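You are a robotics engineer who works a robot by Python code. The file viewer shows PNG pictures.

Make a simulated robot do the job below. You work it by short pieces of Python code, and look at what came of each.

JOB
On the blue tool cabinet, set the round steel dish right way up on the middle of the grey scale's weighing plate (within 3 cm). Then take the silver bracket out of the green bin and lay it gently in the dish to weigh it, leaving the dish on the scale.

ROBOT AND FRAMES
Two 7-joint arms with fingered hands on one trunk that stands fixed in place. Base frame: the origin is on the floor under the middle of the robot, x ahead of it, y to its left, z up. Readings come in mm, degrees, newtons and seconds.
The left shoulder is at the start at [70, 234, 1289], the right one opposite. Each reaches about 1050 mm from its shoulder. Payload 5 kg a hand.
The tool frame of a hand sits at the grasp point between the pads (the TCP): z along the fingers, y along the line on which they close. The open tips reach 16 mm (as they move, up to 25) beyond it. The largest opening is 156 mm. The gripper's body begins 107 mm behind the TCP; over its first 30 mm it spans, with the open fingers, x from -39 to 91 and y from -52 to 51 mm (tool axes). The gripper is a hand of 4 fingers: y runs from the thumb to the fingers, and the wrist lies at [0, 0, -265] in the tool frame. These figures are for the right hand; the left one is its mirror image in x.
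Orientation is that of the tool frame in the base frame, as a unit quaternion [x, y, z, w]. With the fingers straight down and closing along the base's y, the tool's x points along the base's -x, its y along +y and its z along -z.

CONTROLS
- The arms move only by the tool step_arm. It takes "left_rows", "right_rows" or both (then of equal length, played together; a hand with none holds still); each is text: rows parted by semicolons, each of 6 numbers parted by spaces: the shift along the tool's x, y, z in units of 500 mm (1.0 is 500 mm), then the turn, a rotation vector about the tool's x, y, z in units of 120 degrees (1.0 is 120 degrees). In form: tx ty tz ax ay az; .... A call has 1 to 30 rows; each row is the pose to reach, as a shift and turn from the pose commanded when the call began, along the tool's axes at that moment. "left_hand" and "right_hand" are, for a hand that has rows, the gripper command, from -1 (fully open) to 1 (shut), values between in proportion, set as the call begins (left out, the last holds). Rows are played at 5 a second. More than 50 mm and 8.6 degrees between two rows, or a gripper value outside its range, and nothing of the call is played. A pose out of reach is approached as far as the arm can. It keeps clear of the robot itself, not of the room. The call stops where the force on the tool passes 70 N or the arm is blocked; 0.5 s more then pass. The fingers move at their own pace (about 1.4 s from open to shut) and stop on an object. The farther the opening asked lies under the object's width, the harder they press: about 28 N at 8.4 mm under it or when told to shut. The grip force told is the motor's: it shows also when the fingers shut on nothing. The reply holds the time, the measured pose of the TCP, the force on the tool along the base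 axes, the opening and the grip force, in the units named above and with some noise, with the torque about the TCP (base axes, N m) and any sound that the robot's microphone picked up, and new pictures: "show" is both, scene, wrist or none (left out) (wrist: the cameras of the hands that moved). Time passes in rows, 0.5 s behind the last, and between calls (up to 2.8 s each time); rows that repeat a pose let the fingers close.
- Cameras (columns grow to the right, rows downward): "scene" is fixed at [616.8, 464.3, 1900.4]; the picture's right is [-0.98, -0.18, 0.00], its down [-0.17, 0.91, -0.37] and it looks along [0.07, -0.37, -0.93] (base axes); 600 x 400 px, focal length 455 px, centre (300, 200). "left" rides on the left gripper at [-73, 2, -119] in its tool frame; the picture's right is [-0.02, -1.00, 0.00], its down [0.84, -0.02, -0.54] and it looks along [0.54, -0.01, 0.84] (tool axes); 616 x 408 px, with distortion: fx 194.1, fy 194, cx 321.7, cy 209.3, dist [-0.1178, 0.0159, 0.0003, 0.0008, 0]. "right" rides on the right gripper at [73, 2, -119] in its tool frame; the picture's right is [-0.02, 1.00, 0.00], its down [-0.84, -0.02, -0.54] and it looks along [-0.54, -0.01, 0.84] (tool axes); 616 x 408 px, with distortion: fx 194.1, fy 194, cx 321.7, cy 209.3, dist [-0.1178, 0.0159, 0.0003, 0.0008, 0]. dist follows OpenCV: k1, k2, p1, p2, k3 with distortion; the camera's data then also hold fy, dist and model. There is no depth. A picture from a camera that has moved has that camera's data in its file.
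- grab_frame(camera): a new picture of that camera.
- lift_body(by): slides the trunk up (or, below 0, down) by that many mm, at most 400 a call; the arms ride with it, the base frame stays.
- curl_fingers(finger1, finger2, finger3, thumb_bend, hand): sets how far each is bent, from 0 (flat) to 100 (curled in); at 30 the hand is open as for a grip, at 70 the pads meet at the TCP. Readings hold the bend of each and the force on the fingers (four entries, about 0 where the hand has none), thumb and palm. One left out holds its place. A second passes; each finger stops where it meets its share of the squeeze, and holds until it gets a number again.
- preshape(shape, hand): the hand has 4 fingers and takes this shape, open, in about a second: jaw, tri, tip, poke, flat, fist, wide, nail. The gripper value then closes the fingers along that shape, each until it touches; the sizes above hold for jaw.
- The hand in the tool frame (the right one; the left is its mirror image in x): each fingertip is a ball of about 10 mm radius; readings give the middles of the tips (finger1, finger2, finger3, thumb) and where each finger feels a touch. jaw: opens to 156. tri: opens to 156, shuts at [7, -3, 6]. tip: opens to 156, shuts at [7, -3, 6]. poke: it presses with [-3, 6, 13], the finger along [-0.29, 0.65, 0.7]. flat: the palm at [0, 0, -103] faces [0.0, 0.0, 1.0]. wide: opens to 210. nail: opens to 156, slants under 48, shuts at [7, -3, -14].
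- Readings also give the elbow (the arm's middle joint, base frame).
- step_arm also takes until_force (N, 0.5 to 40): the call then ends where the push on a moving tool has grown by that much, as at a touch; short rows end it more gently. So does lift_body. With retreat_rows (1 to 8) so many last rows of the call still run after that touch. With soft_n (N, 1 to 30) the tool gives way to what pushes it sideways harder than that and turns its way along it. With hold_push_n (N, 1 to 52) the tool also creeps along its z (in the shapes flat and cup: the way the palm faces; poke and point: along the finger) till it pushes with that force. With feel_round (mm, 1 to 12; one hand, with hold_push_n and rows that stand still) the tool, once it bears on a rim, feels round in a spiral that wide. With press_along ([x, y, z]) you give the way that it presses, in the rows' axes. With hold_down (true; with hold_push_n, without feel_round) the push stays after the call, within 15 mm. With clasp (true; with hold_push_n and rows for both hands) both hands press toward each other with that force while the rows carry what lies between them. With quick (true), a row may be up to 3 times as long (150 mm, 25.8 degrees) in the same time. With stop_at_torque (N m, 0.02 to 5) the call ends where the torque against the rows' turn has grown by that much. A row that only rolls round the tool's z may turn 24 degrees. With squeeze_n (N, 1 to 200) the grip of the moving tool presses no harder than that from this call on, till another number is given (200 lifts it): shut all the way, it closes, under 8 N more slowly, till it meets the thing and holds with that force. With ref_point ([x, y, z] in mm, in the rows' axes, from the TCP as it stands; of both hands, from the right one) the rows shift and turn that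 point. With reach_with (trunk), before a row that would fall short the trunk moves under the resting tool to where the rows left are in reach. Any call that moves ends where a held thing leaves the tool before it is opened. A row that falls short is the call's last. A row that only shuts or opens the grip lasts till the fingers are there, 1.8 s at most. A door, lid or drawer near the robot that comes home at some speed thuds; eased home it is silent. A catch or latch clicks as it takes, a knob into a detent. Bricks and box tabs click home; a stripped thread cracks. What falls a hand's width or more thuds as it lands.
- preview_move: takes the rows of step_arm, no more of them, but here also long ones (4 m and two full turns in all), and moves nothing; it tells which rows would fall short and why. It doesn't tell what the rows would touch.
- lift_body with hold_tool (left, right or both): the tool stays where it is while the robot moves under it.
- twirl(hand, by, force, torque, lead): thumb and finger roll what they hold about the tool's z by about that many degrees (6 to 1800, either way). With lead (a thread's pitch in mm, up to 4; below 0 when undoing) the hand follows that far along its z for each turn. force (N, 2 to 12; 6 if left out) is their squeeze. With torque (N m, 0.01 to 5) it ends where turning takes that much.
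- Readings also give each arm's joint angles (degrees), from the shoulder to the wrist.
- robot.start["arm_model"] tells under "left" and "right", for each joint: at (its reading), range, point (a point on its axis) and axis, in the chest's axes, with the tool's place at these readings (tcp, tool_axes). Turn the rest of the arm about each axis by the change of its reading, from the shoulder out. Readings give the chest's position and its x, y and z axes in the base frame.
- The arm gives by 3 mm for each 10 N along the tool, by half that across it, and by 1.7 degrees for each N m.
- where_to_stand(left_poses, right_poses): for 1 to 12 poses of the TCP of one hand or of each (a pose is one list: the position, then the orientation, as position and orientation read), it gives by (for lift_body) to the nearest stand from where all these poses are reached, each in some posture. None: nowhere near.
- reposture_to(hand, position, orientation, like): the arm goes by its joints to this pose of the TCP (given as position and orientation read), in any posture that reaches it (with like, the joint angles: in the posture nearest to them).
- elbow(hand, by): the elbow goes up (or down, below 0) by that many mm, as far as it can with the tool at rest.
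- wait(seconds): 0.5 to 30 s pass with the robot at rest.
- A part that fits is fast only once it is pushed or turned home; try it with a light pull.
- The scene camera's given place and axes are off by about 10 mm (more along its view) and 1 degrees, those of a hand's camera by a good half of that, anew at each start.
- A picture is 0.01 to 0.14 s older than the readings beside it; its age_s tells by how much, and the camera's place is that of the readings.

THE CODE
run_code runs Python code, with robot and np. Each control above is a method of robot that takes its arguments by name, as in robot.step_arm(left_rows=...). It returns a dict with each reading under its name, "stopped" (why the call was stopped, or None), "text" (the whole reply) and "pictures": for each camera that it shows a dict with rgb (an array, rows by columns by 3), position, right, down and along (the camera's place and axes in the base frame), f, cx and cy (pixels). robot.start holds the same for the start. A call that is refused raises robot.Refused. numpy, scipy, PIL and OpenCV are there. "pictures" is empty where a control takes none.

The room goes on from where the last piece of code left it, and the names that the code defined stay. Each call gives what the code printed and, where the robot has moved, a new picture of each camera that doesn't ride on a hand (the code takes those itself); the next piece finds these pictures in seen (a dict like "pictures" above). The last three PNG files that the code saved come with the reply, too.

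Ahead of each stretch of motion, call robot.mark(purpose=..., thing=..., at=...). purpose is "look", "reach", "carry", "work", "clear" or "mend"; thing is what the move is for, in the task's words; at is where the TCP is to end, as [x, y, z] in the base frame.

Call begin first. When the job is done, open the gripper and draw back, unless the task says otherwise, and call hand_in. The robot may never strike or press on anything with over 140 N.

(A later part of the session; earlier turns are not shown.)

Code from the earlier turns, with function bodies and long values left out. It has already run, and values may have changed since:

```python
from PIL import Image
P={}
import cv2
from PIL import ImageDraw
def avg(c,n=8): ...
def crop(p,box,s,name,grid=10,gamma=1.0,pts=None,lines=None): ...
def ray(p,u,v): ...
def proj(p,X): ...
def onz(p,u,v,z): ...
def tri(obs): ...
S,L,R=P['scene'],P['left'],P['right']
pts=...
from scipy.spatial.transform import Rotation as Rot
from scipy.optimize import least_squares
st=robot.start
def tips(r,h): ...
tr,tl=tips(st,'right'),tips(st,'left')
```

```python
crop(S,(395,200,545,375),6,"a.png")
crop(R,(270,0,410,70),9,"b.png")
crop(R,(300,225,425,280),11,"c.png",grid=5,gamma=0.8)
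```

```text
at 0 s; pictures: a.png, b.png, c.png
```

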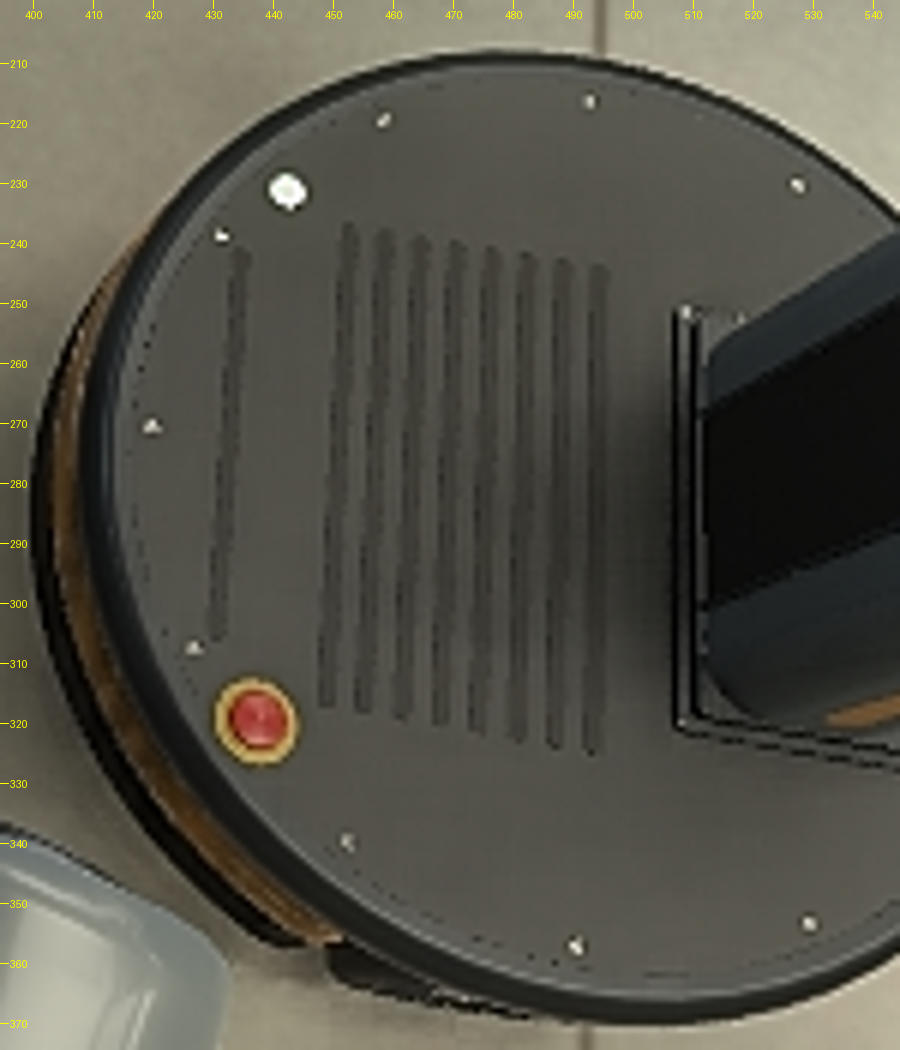

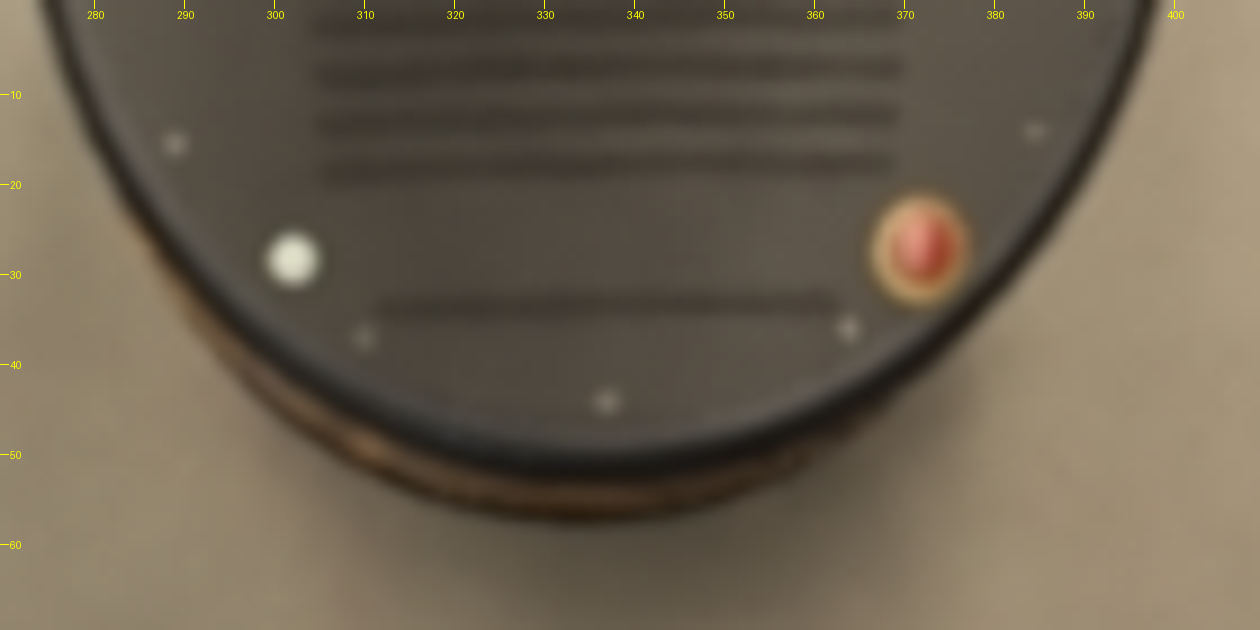

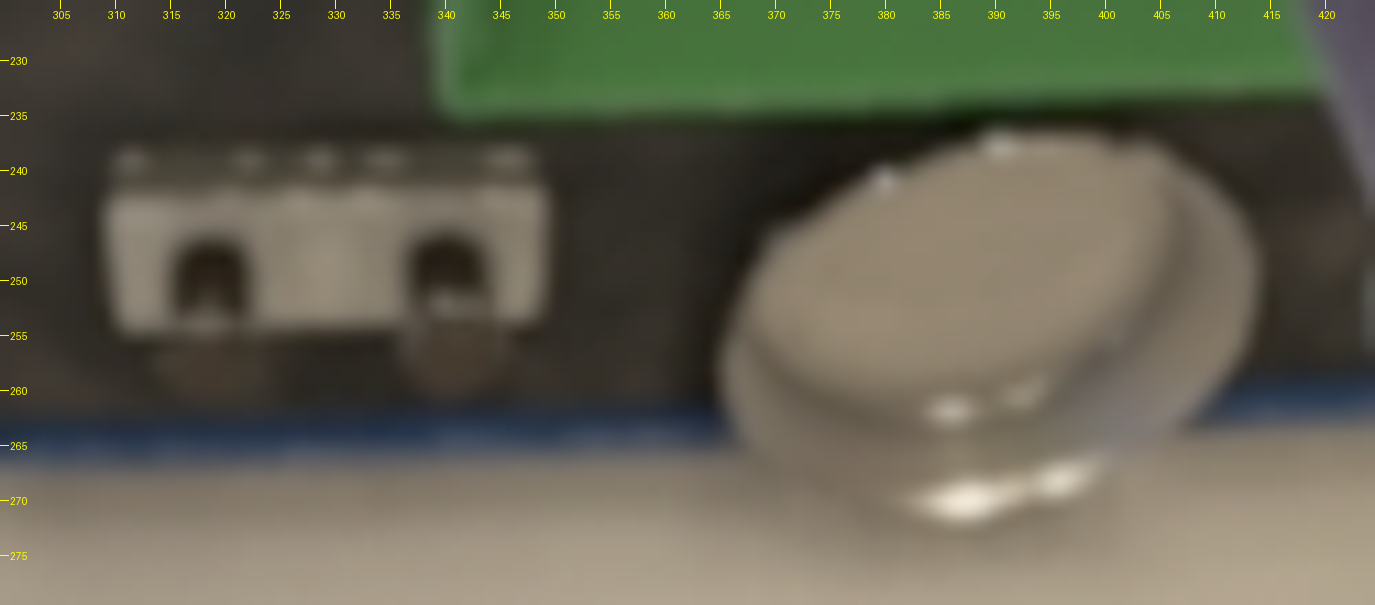

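```python
def corr(p,c):
    # c: shift (cam axes, mm), rotvec (cam axes, deg)
    q=dict(p); B=np.array([p['right'],p['down'],p['along']]).T
    U,_,Vt=np.linalg.svd(B);B=U@Vt
    q['position']=np.array(p['position'])+B@c[:3]
    B2=B@Rot.from_rotvec(np.radians(c[3:])).as_matrix()
    q['right'],q['down'],q['along']=B2.T; return q
IM={'S':('scene',S),'L':('left',L),'R':('right',R)}
free={
'T':[('S',309,317.3),('L',392,92.5),('R',485.8,166)],
'hole':[('S',308,191.9),('L',539.9,83.5),('R',384,183.6)],
'screwfar':[('S',300.5,190.3),('L',546,72),('R',383.6,190.2)],
'screwnear':[('S',315.2,192.7),('L',536.3,93),('R',385.3,178.5)],
'cabNR':[('S',380.5,108.5),('L',587.5,162.5),('R',276,128)],
'cabNL':[('L',299.5,142.5),('R',545,132.5)],
'cabFR':[('S',200.5,83.5),('R',295.7,265.5)],
'binBN':[('S',352.5,128.3),('R',342.5,173)],
'binBF':[('S',283.5,118.3),('R',340.5,234)],
'lamp':[('S',442.3,231.2),('L',419.2,175.6),('R',302,28.3)],
'estop':[('S',437.2,319.6),('L',366.3,173.5),('R',371.7,27.3)],
'dispA':[('S',300.6,329.2),('L',378.3,83.5),('R',492,170.3)],
'dispB':[('S',312.7,331),('L',376.5,99.8),('R',495,161.3)],
'dispC':[('S',308,362.8),('L',340,97.7),('R',513.5,162)],
'rail1':[('S',391.3,135.7),('L',549,170)],
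'bar1':[('S',291,185.8),('L',558.6,55.3),('R',378.3,198.3)],
'bar2':[('S',289.3,192.6),('L',550,54.2),('R',385,198.3)],
}
ring=[('S',0,419.7,270.4),('S',-30,431.4,238.6),('S',-60,458.4,219.4),('S',-90,492.8,216.3),('S',-120,527.4,230.2),('S',30,426.7,307.3),('S',60,452.3,339.7),('S',90,490.4,357),('S',120,529.4,353.2),
('R',0,336.9,44.2),('R',-30,310,37),('R',-60,289,15.5),('R',30,363.8,36),('R',60,384.4,14),
('L',0,396,162.5),('L',-30,415.5,169.7),('L',-60,424.7,184.3),('L',-90,424.3,201.8),('L',30,373.5,167.3),('L',90,350.3,216.7)]
nomt=np.array([[22,88,6],[-22,88,6],[-22,-88,6],[22,-88,6.]])
def tipsn(r,h):
    t=nomt*([-1,1,1] if h=='left' else 1); return np.array(r[h+'_position'])+t@Rot.from_quat(r[h+'_orientation']).as_matrix().T
tr,tl=tipsn(st,'right'),tipsn(st,'left')
known=[('S',tr[0],414,96.5,1.0),('S',tr[1],386.6,92.8,1.0),
('R',tr[0],446.5,173,2),('R',tr[1],429.5,223,2),('R',tr[2],217.5,228.5,2),('R',tr[3],198.5,180.5,2),
('L',tl[0],205.5,174,2),('L',tl[1],220,223.5,2),('L',tl[2],431,227.5,2),('L',tl[3],449.5,180.5,2)]
def bundle(extra=None):
    names=list(free); X0=[tri([(IM[c][1],u,v) for c,u,v in free[n]])[0] for n in names]
    cams=['scene','left','right']
    def unpack(x):
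        C={c:x[6*i:6*i+6] for i,c in enumerate(cams)}
        return C,{k:corr(p,C[c]) for k,(c,p) in IM.items()},x[18:20],dict(zip(names,x[20:].reshape(-1,3)))
    def res(x):
        C,Q,(rr,hh),X=unpack(x); r=[]
        r+=list(C['scene']/[7,7,12,.7,.7,.7])+list(C['left']/[4,4,5,.5,.5,.5])+list(C['right']/[4,4,5,.5,.5,.5])
        for n in names:
            for c,u,v in free[n]: r+=list((proj(Q[c],X[n])[0]-[u,v])/0.5)
        for c,a,u,v in ring:
            a=np.radians(a); r+=list((proj(Q[c],[rr*np.cos(a),rr*np.sin(a),hh])[0]-[u,v])/0.5)
        for c,Xk,u,v,s in known: r+=list((proj(Q[c],Xk)[0]-[u,v])/s)
        r+=[(X['cabNR'][2]-X['cabNL'][2])/1,(X['cabNR'][2]-X['cabFR'][2])/1]
        return np.array(r)
    s=least_squares(res,np.r_[np.zeros(18),250,280,np.ravel(X0)],loss='soft_l1')
    C,Q,rh,X=unpack(s.x); print('cost',s.cost,len(s.fun),rh)
    for c in C: print(c,np.round(C[c],2).tolist())
    for n in names: print(n,X[n],[np.round(proj(Q[c],X[n])[0]-[u,v],1).tolist() for c,u,v in free[n]])
    print([np.round(proj(Q[c],Xk)[0]-[u,v],1).tolist() for c,Xk,u,v,_ in known])
    print([np.round(proj(Q[c],[rh[0]*np.cos(np.radians(a)),rh[0]*np.sin(np.radians(a)),rh[1]])[0]-[u,v],1).tolist() for c,a,u,v in ring])
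    return C,Q,X
C,Q,X=bundle()
```

```text
cost 49.30913029568615 172 [259.1 258.7]
scene [14.11, -8.42, -4.37, 0.17, -0.4, 0.99]
left [-4.56, -2.2, -0.21, 0.18, 0.23, 0.19]
right [-1.43, -2.41, 0.88, -0.59, 0.04, 0.37]
T [620.4 331.7 981. ] [[-0.3, 0.2], [0.1, 0.2], [-0.0, -0.0]]
hole [665.8  65.8 985.7] [[0.2, -0.0], [-0.0, -0.1], [0.0, 0.1]]
screwfar [682.8  66.3 987.5] [[0.1, 0.3], [0.1, -0.1], [-0.1, -0.1]]
screwnear [650.5  66.2 987.8] [[-0.1, 0.1], [0.1, 0.0], [-0.0, -0.1]]
cabNR [ 530.4 -185.8  969.6] [[0.1, 0.3], [-0.1, 0.0], [-0.3, 0.3]]
cabNL [530.4 484.9 969.6] [[-0.1, 0.2], [-0.2, 0.2]]
cabFR [ 980.2 -187.   969.3] [[0.2, -0.1], [0.2, 0.3]]
binBN [ 592.1  -48.9 1086.5] [[-0.0, -0.0], [0.0, -0.0]]
binBF [ 738.1  -49.1 1086.1] [[0.1, 0.1], [-0.1, 0.1]]
lamp [ 186.1 -166.2  258.5] [[0.1, 0.1], [0.1, -0.1], [-0.0, 0.1]]
estop [186.  165.5 258.1] [[-0.1, 0.0], [0.0, 0.1], [-0.0, -0.1]]
dispA [632.4 356.5 980.7] [[0.0, -0.1], [-0.1, 0.0], [-0.0, 0.1]]
dispB [608.  355.8 979.5] [[0.2, -0.0], [-0.1, -0.1], [-0.0, 0.1]]
dispC [608.1 415.9 978.7] [[-0.2, 0.0], [0.1, 0.1], [0.0, -0.1]]
rail1 [ 495.1 -134.8  938.4] [[-0.4, -0.1], [-0.1, 0.3]]
bar1 [706.3  57.1 984.7] [[-0.1, -0.1], [0.1, -0.1], [0.1, -0.6]]
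bar2 [706.5  74.4 985.9] [[0.1, -0.0], [0.0, -0.2], [0.1, -0.4]]
[[0.5, -0.6], [0.4, -0.7], [0.1, 0.4], [0.6, 0.2], [-0.4, -0.3], [-0.4, -0.5], [0.4, -0.1], [0.8, -0.1], [-0.9, -1.0], [-1.0, -1.5]]
[[0.1, 0.2], [0.2, 0.1], [-0.3, -0.1], [-0.1, -0.1], [-0.0, -0.1], [0.2, 0.2], [0.2, -0.1], [0.0, -0.2], [-0.3, -0.1], [0.2, -0.1], [0.1, -0.1], [-0.1, 0.2], [0.1, 0.0], [0.3, 0.1], [-0.1, 0.4], [-0.2, -0.3], [0.8, -0.1], [0.3, 0.2], [-0.2, 0.4], [-2.5, -16.4]]
at 0 s; pictures: none, as the robot has not moved
```

```python
Sq,Lq,Rq=Q['S'],Q['L'],Q['R']
crop(S,(155,155,240,232),12,"a.png",grid=5)
# scale outline
g=cv2.cvtColor(S['rgb'],cv2.COLOR_RGB2GRAY)
for z in [980]:
    e=[onz(Sq,u,v,z) for u,v in [(230,287.8),(270,295.2),(310,302.2),(321.3,318),(316.5,350),(311.3,383),(298,392.5),(255,384),(210,375.7),(198.8,362),(206,331),(214,298)]]
    print(np.array(e))
# bracket foot
for s_,l_ in [((302.5,174.8),None),((320.7,177.5),None),((327,187.7),None),((324,207.5),(510.8,105)),((314.3,216.5),(503.5,93)),((295.3,213),(513.3,66.8)),((289.3,202.5),(529.5,56.5)),((326.2,198.4),(524.5,107.5)),((327.3,191.5),(532.5,109.3))]:
    print(s_,onz(Sq,*s_,966), tri([(Sq,*s_),(Lq,*l_)]) if l_ else '')
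print('bin',[onz(Sq,u,v,1086) for u,v in [(261,220),(336.5,232),(283.5,118.3),(352.5,128.3)]],tri([(Sq,336.5,232),(Lq,516,131)]))
print('bin floor',[onz(Sq,u,v,964) for u,v in [(287.5,148.5),(344,156.5),(332,248),(270,238.5)]])
print('label',tri([(Sq,324.5,244.5),(Lq,477,107)]),tri([(Sq,324.5,241.3),(Lq,488.5,109)]),tri([(Sq,273.5,233),(Lq,514.5,30)]), tri([(Sq,331.5,248),(Lq,466,114)]))
print('block',tri([(Sq,241.3,106),(Rq,309.3,242.3)]),tri([(Sq,230.5,149.5),(Rq,349.2,241.7)]),tri([(Sq,209.7,146),(Rq,348,253.7)]),tri([(Sq,220,130),(Rq,341,256.3)]))
```

```text
[[788.8 300.5 980. ]
 [705.1 301.4 980. ]
 [622.7 301.5 980. ]
 [595.5 328.4 980. ]
 [595.3 389.9 980. ]
 [595.6 450.2 980. ]
 [617.5 470.9 980. ]
 [700.3 470.3 980. ]
 [788.  470.7 980. ]
 [815.4 450.4 980. ]
 [816.  391.9 980. ]
 [816.1 326.2 980. ]]
(302.5, 174.8) [687.1  17.7 966. ] 
(320.7, 177.5) [645.   17.5 966. ] 
(327, 187.7) [627.   40.3 966. ] 
(324, 207.5) [626.4  88.8 966. ] (array([625.9,  89.2, 967. ]), [0.5, 0.5])
(314.3, 216.5) [644.2 113.4 966. ] (array([643.8, 113.1, 965.2]), [0.4, 0.4])
(295.3, 213) [686.9 112.3 966. ] (array([686.9, 111.9, 965.2]), [0.1, 0.1])
(289.3, 202.5) [704.5  89.9 966. ] (array([704.5,  90.5, 967.5]), [0.1, 0.1])
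(326.2, 198.4) [624.9  66.4 966. ] (array([624.6,  73.7, 983.7]), [0.1, 0.1])
(327.3, 191.5) [625.   49.4 966. ] (array([624.2,  58.7, 987.7]), [0.3, 0.3])
bin [array([ 738.8,  181.1, 1086. ]), array([ 592.7,  180.8, 1086. ]), array([ 738.3,  -49.4, 1086. ]), array([ 592. ,  -49.1, 1086. ])] (array([ 592.5,  180.5, 1085. ]), [0.1, 0.1])
bin floor [array([733.6, -44.7, 964. ]), array([600. , -45.6, 964. ]), array([595.4, 177.3, 964. ]), array([730.8, 178.8, 964. ])]
label (array([612.7, 180.7, 992.1]), [0.6, 0.6]) (array([ 613.1,  183.4, 1023.3]), [0.2, 0.2]) (array([ 718.5,  182.7, 1020.6]), [0.0, 0.0]) (array([597.3, 177.5, 964.5]), [0.9, 0.9])
block (array([ 862.5, -132.4,  978.2]), [0.5, 0.5]) (array([860.3, -10.8, 981.9]), [0.2, 0.2]) (array([910.1, -11.6, 983.4]), [0.5, 0.5]) (array([ 885.5,  -37.9, 1016.9]), [0.2, 0.2])
at 0 s; pictures: a.png
```

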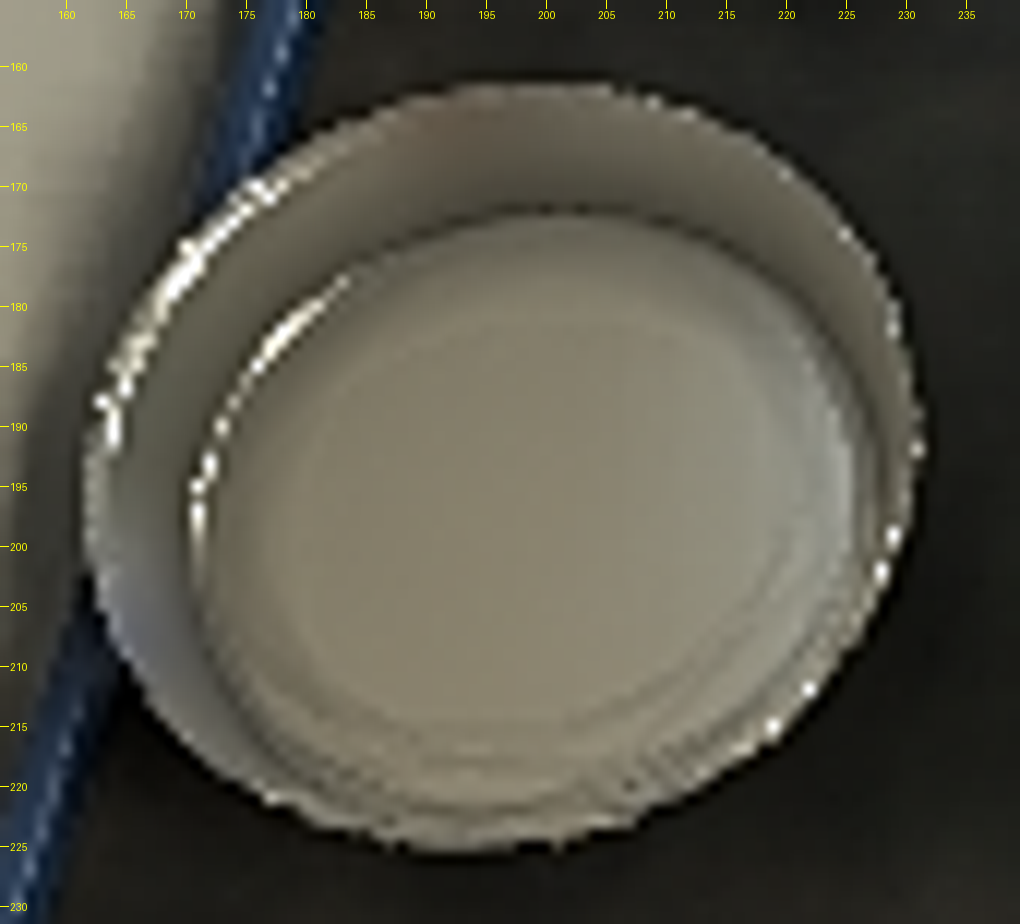

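```python
rimS=[(200,161.2),(212,163.2),(221,168.8),(228.5,178.5),(231.2,191),(228.7,202.5),(222.5,212.3),(212,220.3),(200,224.8),(190,225.3),(177,221.6),(167,213),(162,202),(161.7,191),(166.5,179),(175.5,169.3),(188,163.2)]
rimR=[(365,259),(367.5,265.5),(373,270),(388,272),(398,269),(407,263.5),(412.3,257),(414,250),(411.5,243),(405,238),(398,236.5),(390,237),(380,240.5)]
def fitc(obs,x0):
    def res(x):
        r=[]
        for p,pts in obs:
            for u,v in pts:
                Xp=onz(p,u,v,x[2]); r.append(np.hypot(*(Xp[:2]-x[:2]))-x[3])
        return r
    s=least_squares(res,x0,loss='soft_l1'); print(s.x,np.array(s.fun)); return s.x
dish=fitc([(Sq,rimS),(Rq,rimR)],[900,110,1000,75])
def circ(x,n=60):
    a=np.linspace(0,2*np.pi,n); return np.c_[x[0]+x[3]*np.cos(a),x[1]+x[3]*np.sin(a),np.full(n,x[2])]
inner=[(201,171.8),(213,174.3),(222,181.5),(227,192),(171,203),(171,192),(176,182.5),(186,175)]
def fitz(p,pts,c):
    def res(x): return [np.hypot(*(onz(p,u,v,x[0])[:2]-c[:2]))-x[1] for u,v in pts]
    s=least_squares(res,[970,60]);print(s.x,np.array(s.fun));return s.x
zi=fitz(Sq,inner,dish)
crop(S,(155,155,240,232),12,"a.png",grid=5,lines=[proj(Sq,circ(dish)),proj(Sq,circ([dish[0],dish[1],zi[0],zi[1]]))])
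crop(R,(350,225,425,280),12,"b.png",grid=5,lines=[proj(Rq,circ(dish)),proj(Rq,circ([dish[0],dish[1],zi[0],zi[1]]))])
# wall foot, shelf post
print([onz(Sq,u,v,0) for u,v in [(273,88),(292,2),(200,395)]],[onz(Rq,u,v,0) for u,v in [(200,173),(265,170)]])
```

```text
[ 903.2  115.1 1005.1   76.1] [-0.8 -0.3 -1.1 -0.9 -0.6 -0.5 -0.3 -0.9 -0.3 -0.3 -0.3 -0.7 -0.6 -0.3
 -0.5 -0.7 -1.4  1.   1.2  2.9  4.   1.6  0.8  0.1 -0.4  0.4  2.7  3.2
  2.9  1. ]
[981.9  62. ] [-1.7 -1.4 -1.   0.9 -0.2  1.6  1.7  0.1]
[array([1000.8, -883.1,    0. ]), array([ 1007.7, -1457.9,     0. ]), array([1003.4,  560.9,    0. ])] [array([ 1004.7, -1087.9,     0. ]), array([1009., -538.,    0.])]
at 0 s; pictures: a.png, b.png
```

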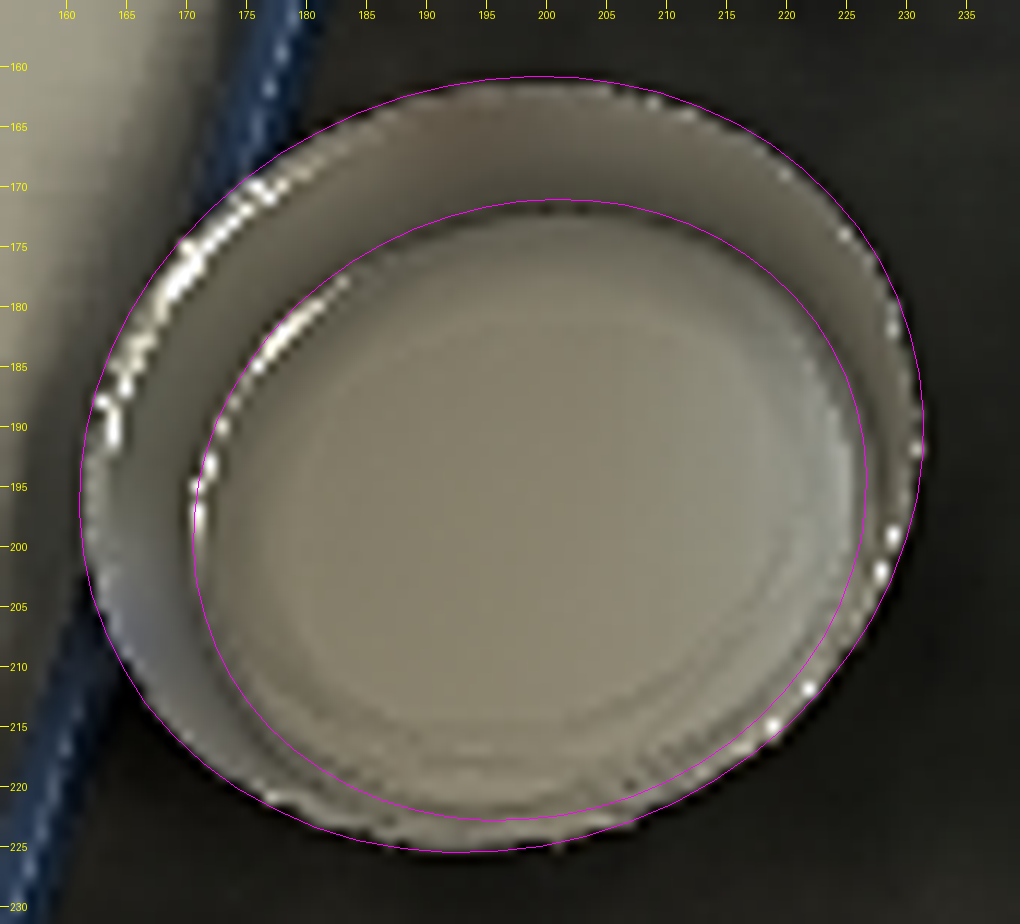

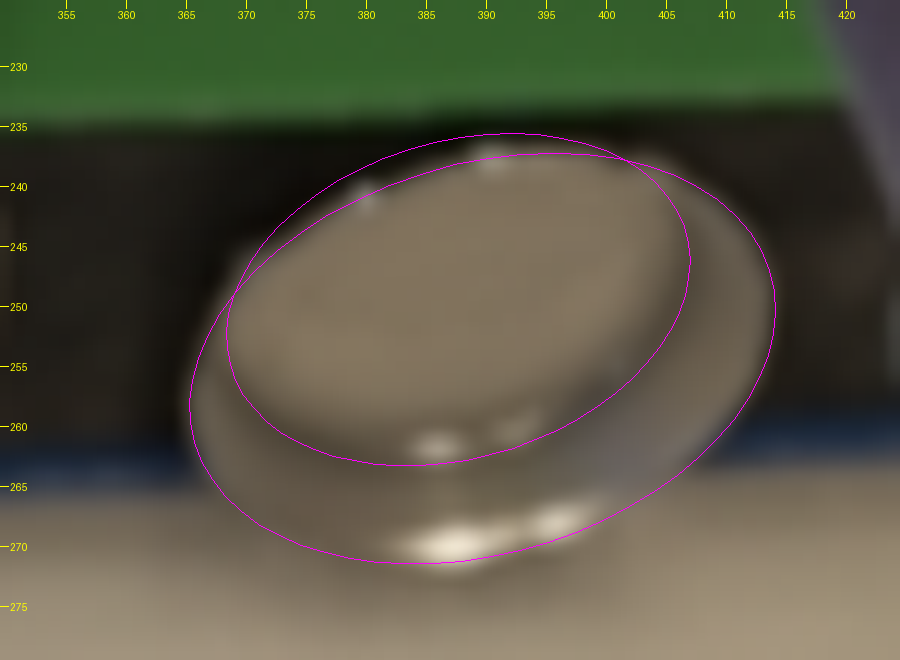

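```python
def onx(p,u,v,x):
    o,d=ray(p,u,v); return o+d*(x-o[0])/d[0]
print('post foot',onz(Lq,279,101,0),'top dir',[onx(Lq,u,v,onz(Lq,279,101,0)[0]) for u,v in [(190,120),(100,150),(0,175),(130,168),(0,222)]])
print('window',[onx(Sq,u,v,1010) for u,v in [(152,54),(145,38),(130,0)]], [onx(Rq,u,v,1010) for u,v in [(331,332),(331,352)]])
print('sill',tri([(Sq,172,56.5),(Rq,331,352)]),tri([(Sq,152,54),(Rq,331,332)]))
# finger joints in right cam, on side face x_tool=+33 -> base x = 527-33
for n,(u,v) in dict(PIP=(500,213.5),DIP=(470,177),PIPt=(175,185.5)).items():
    Xp=onx(Rq,u,v,526.9-33); print(n,Xp-np.array(st['right_position']))
for n,(u,v) in dict(DIP=(445,235.5),DIPt=(202,240.5)).items():
    Xp=onx(Rq,u,v,526.9+22-10); print(n,Xp-np.array(st['right_position']))
for n,(u,v) in dict(MCP=(403,18),PIP=(396,58),DIP=(390,82.5),tip=(386.6,92.8)).items():
    print(n,onx(Sq,u,v,549)-np.array(st['right_position']))
def ori(tilt=0,yaw=0):
    return Rot.from_euler('z',yaw,degrees=True)*Rot.from_euler('y',-tilt,degrees=True)*Rot.from_quat([0,1,0,0])
print(ori(20).as_matrix())
for t in [10,14,17,20,24]:
    r=robot.where_to_stand(left_poses=[[903,115,992]+list(ori(t).as_quat()),[903,115,1100]+list(ori(t).as_quat()),[706,386,1010]+list(ori(t).as_quat())])
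    print(t,r['text'])
```

```text
post foot [555.5 703.4   0. ] top dir [array([555.5, 789.9, 810.9]), array([ 555.5,  780.8, 1078.8]), array([ 555.5,  775.6, 1179.3]), array([ 555.5,  644. , 1161.5]), array([ 555.5,  647.1, 1255. ])]
window [array([1010. ,  -95.7, 1180. ]), array([1010. ,  -97. , 1223.7]), array([1010. , -104. , 1309.6])] [array([1010. ,  -74. , 1180.6]), array([1010. ,  -75.9, 1231.9])]
sill (array([ 945.4,  -66.4, 1242.5]), [14.5, 14.5]) (array([ 999.1,  -79. , 1190.9]), [7.1, 7.1])
PIP [-33.   71.3  58.6]
DIP [-33.   81.1  24.3]
PIPt [-33.  -80.9  24.5]
DIP [12.  83.2 20.7]
DIPt [ 12.  -84.3  19.8]
MCP [ 22.1  37.6 101.9]
PIP [22.1 82.9 70.3]
DIP [22.1 91.7 24.1]
tip [ 22.1  84.6 -12.5]
[[-0.9  0.   0.3]
 [ 0.   1.   0. ]
 [-0.3  0.  -0.9]]
10 by: None
14 by: None
17 by: None
20 by: None
24 by: 0.0
at 0 s; pictures: scene
```

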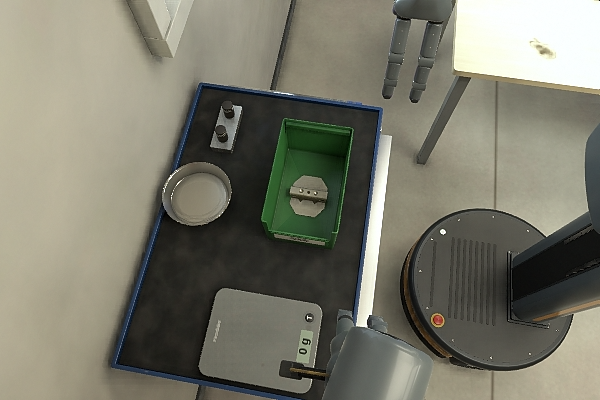

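```python
cmdP=np.array([544.4,441.0,1213.1]); cmdR=ori(0)
def rows_from(poses,P0=None,R0=None):
    P0=cmdP if P0 is None else P0; R0=cmdR if R0 is None else R0
    out=[]
    for p,Rr in poses:
        t=R0.inv().apply(np.array(p,float)-P0)/500; a=np.degrees((R0.inv()*Rr).as_rotvec())/120
        out.append(' '.join(f'{v:.5f}' for v in np.r_[t,a]))
    return '; '.join(out)
for t in [14,17,19,21,23]:
    for yaw in [0,-8]:
        r=robot.preview_move(left_rows=rows_from([([700,300,1190],ori(t/2,yaw/2)),([860,130,1120],ori(t,yaw)),([908,115,994],ori(t,yaw)),([903,115,1040],ori(t,yaw))]))
        print(t,yaw,r['text'])
```

```text
14 0 left hand would fall short: row 3 (row 3: joint 4 at its end (1 is at the shoulder); short by 16.0 mm and 0.0 degrees; another posture of the arm reaches the last pose; with reach_with the robot looks for a place from which the rows are in reach)
left fingertips at the last pose, as now bent (base frame): [[925.0, 204.0, 1040.0], [883.0, 204.0, 1030.0], [883.0, 28.0, 1030.0], [926.0, 28.0, 1040.0]]
14 -8 left hand would fall short: row 3 (row 3: the arm is stretched; short by 13.0 mm and 0.0 degrees; another posture of the arm reaches the last pose; with reach_with the robot looks for a place from which the rows are in reach)
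left fingertips at the last pose, as now bent (base frame): [[938.0, 200.0, 1040.0], [895.0, 206.0, 1030.0], [871.0, 31.0, 1030.0], [913.0, 25.0, 1040.0]]
17 0 every row is in reach
left fingertips at the last pose, as now bent (base frame): [[925.0, 204.0, 1041.0], [883.0, 204.0, 1029.0], [883.0, 28.0, 1029.0], [926.0, 28.0, 1041.0]]
17 -8 every row is in reach
left fingertips at the last pose, as now bent (base frame): [[938.0, 200.0, 1041.0], [896.0, 206.0, 1029.0], [871.0, 31.0, 1029.0], [913.0, 25.0, 1041.0]]
19 0 every row is in reach
left fingertips at the last pose, as now bent (base frame): [[925.0, 204.0, 1042.0], [884.0, 204.0, 1028.0], [884.0, 28.0, 1028.0], [925.0, 28.0, 1042.0]]
19 -8 every row is in reach
left fingertips at the last pose, as now bent (base frame): [[937.0, 200.0, 1042.0], [896.0, 206.0, 1028.0], [872.0, 31.0, 1028.0], [913.0, 25.0, 1042.0]]
21 0 every row is in reach
left fingertips at the last pose, as now bent (base frame): [[925.0, 204.0, 1043.0], [884.0, 204.0, 1027.0], [884.0, 28.0, 1027.0], [925.0, 28.0, 1043.0]]
21 -8 every row is in reach
left fingertips at the last pose, as now bent (base frame): [[937.0, 200.0, 1043.0], [897.0, 205.0, 1027.0], [872.0, 31.0, 1027.0], [913.0, 25.0, 1043.0]]
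23 0 every row is in reach
left fingertips at the last pose, as now bent (base frame): [[925.0, 204.0, 1044.0], [885.0, 204.0, 1027.0], [885.0, 28.0, 1027.0], [925.0, 28.0, 1044.0]]
23 -8 every row is in reach
left fingertips at the last pose, as now bent (base frame): [[937.0, 200.0, 1044.0], [897.0, 205.0, 1027.0], [873.0, 31.0, 1027.0], [913.0, 25.0, 1044.0]]
at 0 s; pictures: scene
```

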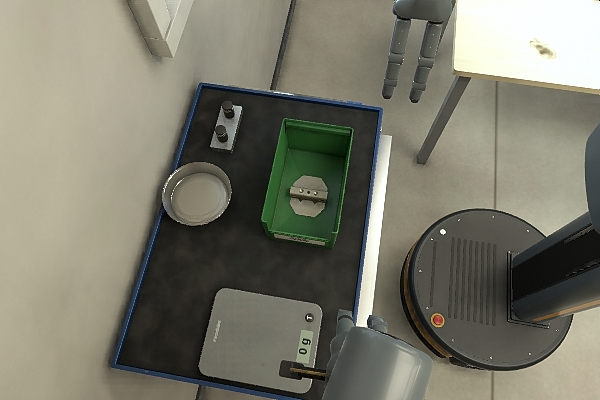

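```python
from scipy.spatial.transform import Slerp
from math import comb
def bez(ctrl,R0,R1,n,rspan=(0,1)):
    ctrl=np.array(ctrl,float);k=len(ctrl)-1
    u=np.linspace(0,1,400); B=np.array([comb(k,i)*u**i*(1-u)**(k-i) for i in range(k+1)]).T@ctrl
    s=np.r_[0,np.cumsum(np.linalg.norm(np.diff(B,axis=0),axis=1))]; s/=s[-1]
    t=np.arange(1,n+1)/n; e=0.75*(0.5-0.5*np.cos(np.pi*t))+0.25*t
    sl=Slerp([0,1],Rot.concatenate([R0,R1]))
    return [(np.array([np.interp(x,s,B[:,j]) for j in range(3)]),sl(float(np.clip((x-rspan[0])/(rspan[1]-rspan[0]),0,1)))) for x in e]
def steps(poses):
    ps=[cmdP]+[p for p,_ in poses]; return np.round(np.linalg.norm(np.diff(ps,axis=0),axis=1),0)
def brief(r):
    print('stopped',r['stopped'])
    for l in r['text'].split('\n'):
        if not l.startswith('right_') and not l.startswith('chest axes') and not l.startswith('trunk'): print(l)
def go(poses,**kw):
    global cmdP,cmdR,last
    r=robot.step_arm(left_rows=rows_from(poses),**kw); last=r
    if r['stopped']:
        cmdP=np.array(r['left_position'],float); cmdR=Rot.from_quat(r['left_orientation'])
    else: cmdP,cmdR=np.array(poses[-1][0],float),poses[-1][1]
    brief(r); return r
Rg=ori(20,-8); zt=Rg.apply([0,0,1])
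rimC=np.array([903,115,1005.])
Pg=rimC+zt*12
Ppre=Pg-zt*75
path=bez([cmdP,[690,330,1225],Ppre-zt*130,Ppre],cmdR,Rg,17,(0,0.9))
print(Pg,Ppre,steps(path)); print(np.array([p for p,_ in path]))
print(robot.preview_move(left_rows=rows_from(path+[(Pg,Rg)]))['text'])
robot.mark(purpose="reach",thing="round steel dish",at=Pg.round().tolist())
brief(robot.preshape(shape="wide",hand="left"))
r=go(path,left_hand=-0.75)
L1=avg('left',6); r1=r; L1q=corr(L1,C['left'])
crop(L1,(150,0,500,260),4,"a.png",grid=20,lines=[proj(L1q,circ([903.2,115.1,1005,75.5]))],pts=proj(L1q,tips(r,'left')))
```

```text
[907.1 114.4 993.7] [ 881.7  118.  1064.2] [11. 17. 24. 29. 34. 38. 41. 43. 44. 43. 41. 38. 34. 29. 24. 17. 11.]
[[ 553.   434.3 1213.7]
 [ 566.6  423.4 1214.5]
 [ 584.6  408.1 1215.1]
 [ 606.5  388.6 1215. ]
 [ 631.3  365.2 1213.9]
 [ 658.4  338.5 1211.3]
 [ 686.9  309.2 1206.9]
 [ 715.9  278.3 1200.3]
 [ 744.8  247.1 1191.3]
 [ 772.7  216.7 1179.6]
 [ 798.9  188.5 1165.1]
 [ 822.5  163.9 1148. ]
 [ 842.7  144.2 1128.8]
 [ 858.8  130.4 1108.7]
 [ 870.3  122.5 1089.8]
 [ 877.7  119.  1074.3]
 [ 881.7  118.  1064.2]]
every row is in reach
left fingertips at the last pose, as now bent (base frame): [[942.0, 199.0, 996.0], [901.0, 205.0, 981.0], [876.0, 31.0, 981.0], [917.0, 25.0, 996.0]]
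stopped None
clock: 0.9
left_position: [544.5, 440.9, 1213.1]
left_orientation: [0.0, 1.0, 0.0, 0.0]
left_contact_force: [-0.5, -0.5, 0.3]
left_ft_torque: [0.05, 0.0, -0.02]
left_finger_gap: 207.0
left_grip_force: 0.1
left_shape: wide
left_bend: [7.0, 7.0, 7.0, 0.0]
left_finger forces: [0.0, 0.0, 0.0, 0.0, 0.0, 0.1]
left_fingertips: [[-21.9, 114.8, -11.1], [21.9, 115.1, -10.9], [21.9, -114.7, -11.2], [-21.9, -114.1, -13.7]]
left_joint angles: [87.1, 76.4, -62.0, 90.7, -90.4, 115.2, -76.0]
left_elbow: [179.9, 569.4, 1299.8]
chest position: [-0.0, -0.5, 1289.5]
stopped None
clock: 4.8
left_position: [880.8, 118.6, 1065.6]
left_orientation: [0.068, 0.983, -0.012, 0.171]
left_contact_force: [0.4, -0.4, 0.2]
left_ft_torque: [-0.02, 0.01, 0.01]
left_finger_gap: 182.8
left_grip_force: 0.1
left_shape: wide
left_bend: [19.0, 19.0, 19.0, 12.0]
left_finger forces: [0.0, 0.0, 0.0, 0.1, 0.0, 0.1]
left_fingertips: [[-22.1, 101.3, -1.1], [21.9, 100.8, -2.1], [22.0, -101.1, -2.3], [-22.2, -101.5, -2.5]]
left_joint angles: [84.6, 18.5, -69.6, 41.7, -112.1, 79.1, -76.9]
left_elbow: [412.4, 315.6, 1265.0]
left joints allow a turn about the tool's z of: [90.0, -250.0]
chest position: [0.1, -0.6, 1289.5]
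at 5 s; pictures: scene, a.png
```

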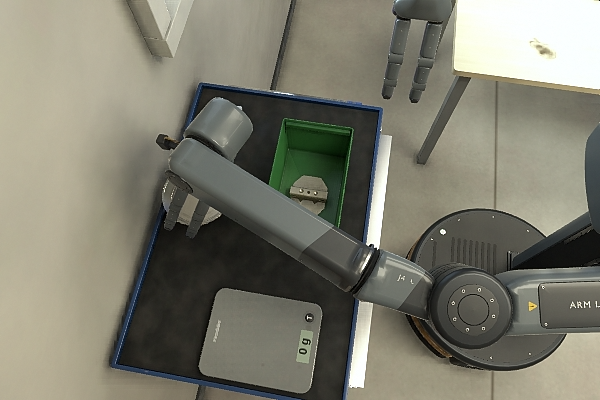

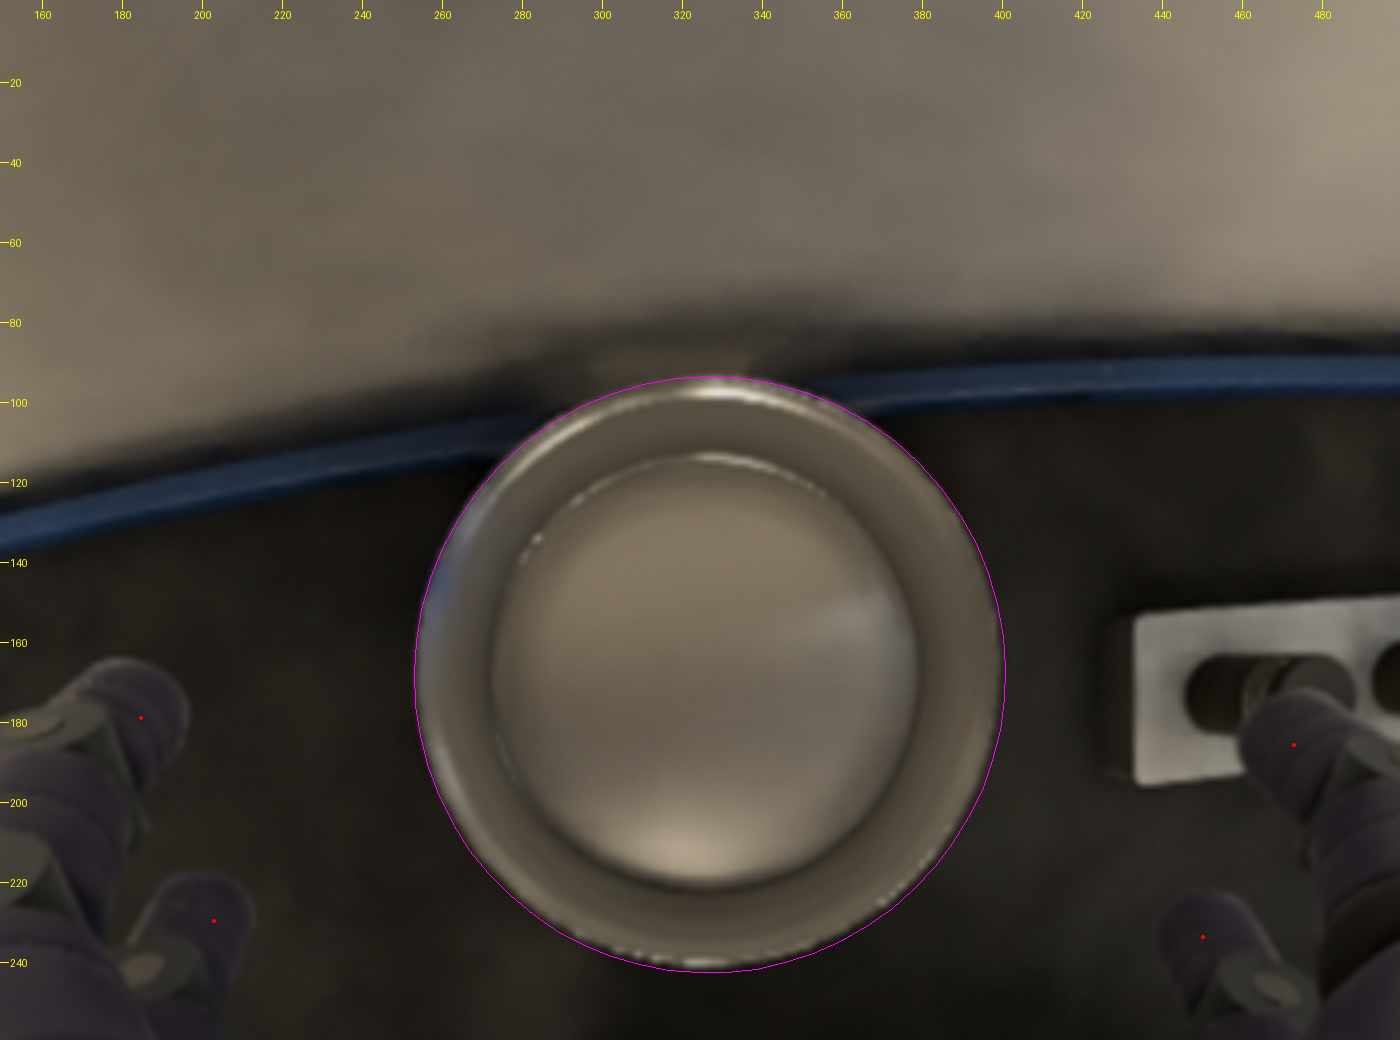

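```python
robot.mark(purpose="reach",thing="round steel dish",at=Pg.round().tolist())
path=bez([cmdP,Pg],Rg,Rg,6); print(steps(path))
r=go(path)
if not r['stopped'] and np.linalg.norm(r['left_contact_force'])<4:
    r=go([(Pg,Rg)],left_hand=1,squeeze_n=15)
L2=avg('left',4); L2q=corr(L2,C['left']); r2=r
print(tips(r,'left'))
crop(L2,(150,40,500,300),4,"a.png",grid=20,lines=[proj(L2q,circ([903.2,115.1,1005,75]))],pts=proj(L2q,tips(r,'left')))
```

```text
[ 7. 13. 17. 17. 13.  7.]
stopped None
clock: 6.5
left_position: [905.1, 115.1, 994.6]
left_orientation: [0.068, 0.983, -0.012, 0.171]
left_contact_force: [-0.1, -0.1, 0.0]
left_ft_torque: [0.02, 0.0, 0.0]
left_finger_gap: 182.8
left_grip_force: 0.1
left_shape: wide
left_bend: [19.0, 19.0, 19.0, 12.0]
left_finger forces: [0.1, 0.1, 0.1, 0.0, 0.0, 0.0]
left_fingertips: [[-22.1, 101.3, -1.1], [21.9, 100.8, -2.1], [22.0, -101.1, -2.3], [-22.2, -101.5, -2.5]]
left_joint angles: [81.6, 11.5, -70.0, 28.2, -112.6, 71.6, -82.5]
left_elbow: [416.8, 271.7, 1249.6]
left joints allow a turn about the tool's z of: [90.0, -250.0]
chest position: [0.1, -0.6, 1289.5]
stopped None
clock: 9.2
left_position: [905.2, 114.9, 994.1]
left_orientation: [0.068, 0.983, -0.012, 0.172]
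left_contact_force: [0.0, 1.1, 0.1]
left_mean force: [0.02, 0.23, 0.07]
left_ft_torque: [-0.08, 0.0, -0.01]
left_finger_gap: 130.7
left_grip_force: 15.8
left_shape: wide
left_bend: [36.0, 38.0, 38.0, 36.0]
left_finger forces: [14.0, 15.1, 14.4, 0.0, 13.9, 0.0]
left_fingertips: [[-21.8, 75.1, 6.0], [21.7, 71.8, 6.7], [22.5, -71.0, 7.3], [-22.0, -76.7, 7.3]]
left_touch: [[-21.3, 69.6, -1.4], [21.0, 67.1, -3.4], [20.7, -67.5, -2.4], [-20.5, -70.1, -0.9]]
left_joint angles: [81.5, 11.6, -70.0, 28.4, -112.6, 71.5, -82.4]
left_elbow: [420.3, 274.3, 1249.4]
left joints allow a turn about the tool's z of: [90.0, -250.0]
chest position: [0.1, -0.7, 1289.5]
[[937.9 186.2 995.8]
 [897.1 188.5 980.4]
 [876.9  47.1 979.6]
 [917.6  35.7 994.7]]
at 9 s; pictures: scene, a.png
```

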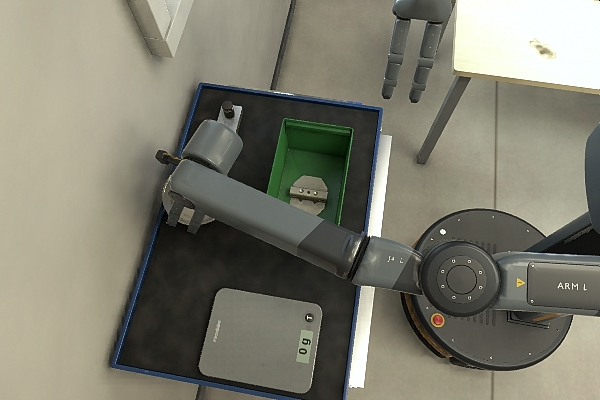

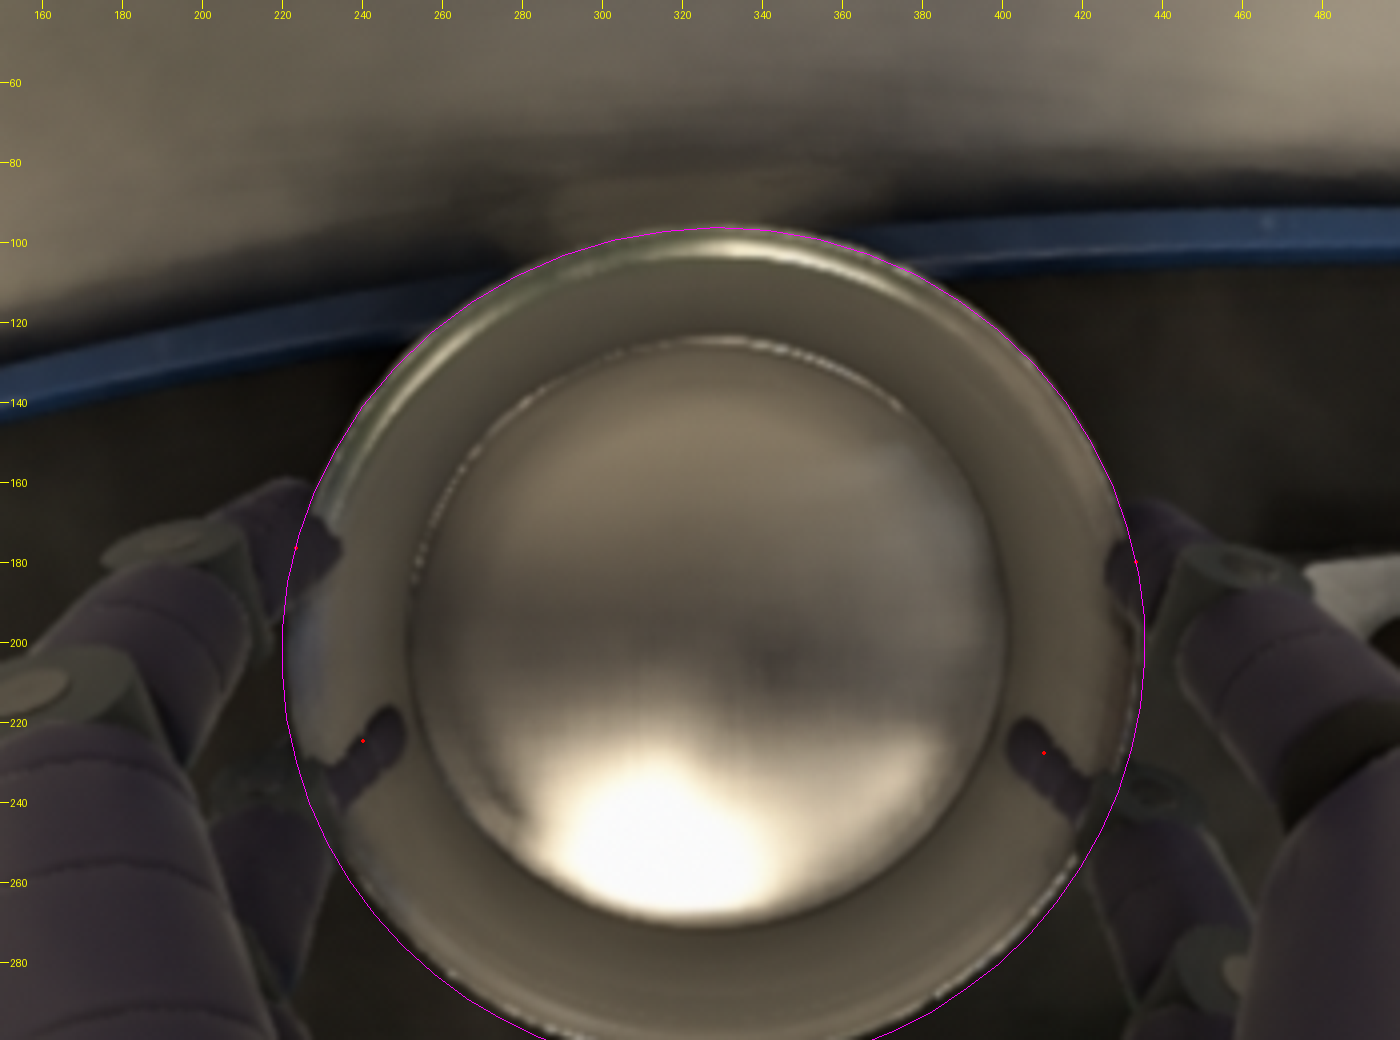

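```python
Rs=ori(20,0)
Ps=np.array([715,386,1014.])
path=bez([cmdP,cmdP+[-12,2,105],[890,300,1085],[725,392,1110],Ps+[0,0,16]],cmdR,Rs,17,(0.15,0.85))
print(steps(path)); print(np.array([p for p,_ in path]))
print(robot.preview_move(left_rows=rows_from(path+[(Ps,Rs)]))['text'])
robot.mark(purpose="carry",thing="round steel dish",at=Ps.round().tolist())
r=go(path)
L3=avg('left',4); L3q=corr(L3,C['left']); r3=r
def inhand(X,ra,rb):
    Ra,Rb=Rot.from_quat(ra['left_orientation']),Rot.from_quat(rb['left_orientation'])
    return Rb.apply(Ra.inv().apply(X-np.array(ra['left_position'])))+np.array(rb['left_position'])
rim3=inhand(circ([903.2,115.1,1005,75]),r2,r3); print(rim3.mean(0),rim3[:,2].min(),rim3[:,2].max())
plate=np.array([[595.5,301,980],[816,301,980],[816,470.5,980],[595.5,470.5,980],[595.5,301,980]])
pl=np.concatenate([np.linspace(plate[i],plate[i+1],20) for i in range(4)])
crop(L3,(130,20,520,380),3,"a.png",grid=20,lines=[proj(L3q,rim3),proj(L3q,pl)])
```

```text
[ 9. 14. 19. 23. 27. 30. 32. 34. 34. 34. 32. 30. 27. 23. 18. 14.  9.]
[[ 906.1  115.1 1002.2]
 [ 904.3  118.2 1015.5]
 [ 901.6  126.8 1031.7]
 [ 897.1  142.6 1047.7]
 [ 890.3  164.8 1061.2]
 [ 880.8  191.3 1071.4]
 [ 868.3  220.2 1078.7]
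 [ 852.9  249.9 1083.5]
 [ 834.9  278.9 1086. ]
 [ 814.8  306.  1086.4]
 [ 793.5  330.3 1084.6]
 [ 772.1  350.9 1080.4]
 [ 751.9  367.1 1073.4]
 [ 734.7  378.5 1063.3]
 [ 722.7  384.5 1050.6]
 [ 716.8  386.2 1038.4]
 [ 715.   386.  1030. ]]
every row is in reach
left fingertips at the last pose, as now bent (base frame): [[737.0, 462.0, 1017.0], [696.0, 459.0, 1001.0], [696.0, 316.0, 1001.0], [738.0, 310.0, 1016.0]]
stopped None
clock: 13.1
left_position: [714.6, 387.9, 1030.8]
left_orientation: [0.0, 0.985, 0.0, 0.172]
left_contact_force: [0.6, 0.9, -2.5]
left_ft_torque: [0.0, 0.0, -0.01]
left_finger_gap: 130.1
left_grip_force: 15.1
left_shape: wide
left_bend: [36.0, 38.0, 38.0, 36.0]
left_finger forces: [14.0, 14.8, 14.5, 0.0, 14.1, 0.1]
left_fingertips: [[-22.0, 74.6, 7.3], [22.5, 70.4, 6.8], [22.5, -71.0, 7.3], [-22.0, -76.7, 7.3]]
left_touch: [[-20.6, 70.0, -0.6], [20.3, 67.1, -2.8], [20.1, -66.8, -3.1], [-21.6, -70.5, -1.4]]
left_joint angles: [72.0, 67.0, -67.3, 86.0, -103.3, 76.6, -72.3]
left_elbow: [231.9, 545.7, 1250.9]
left joints allow a turn about the tool's z of: [100.0, -240.0]
chest position: [0.4, -0.4, 1289.5]
[ 713.8  388.  1041.7] 1041.6465598662744 1041.7561827737698
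at 13 s; pictures: scene, a.png
```

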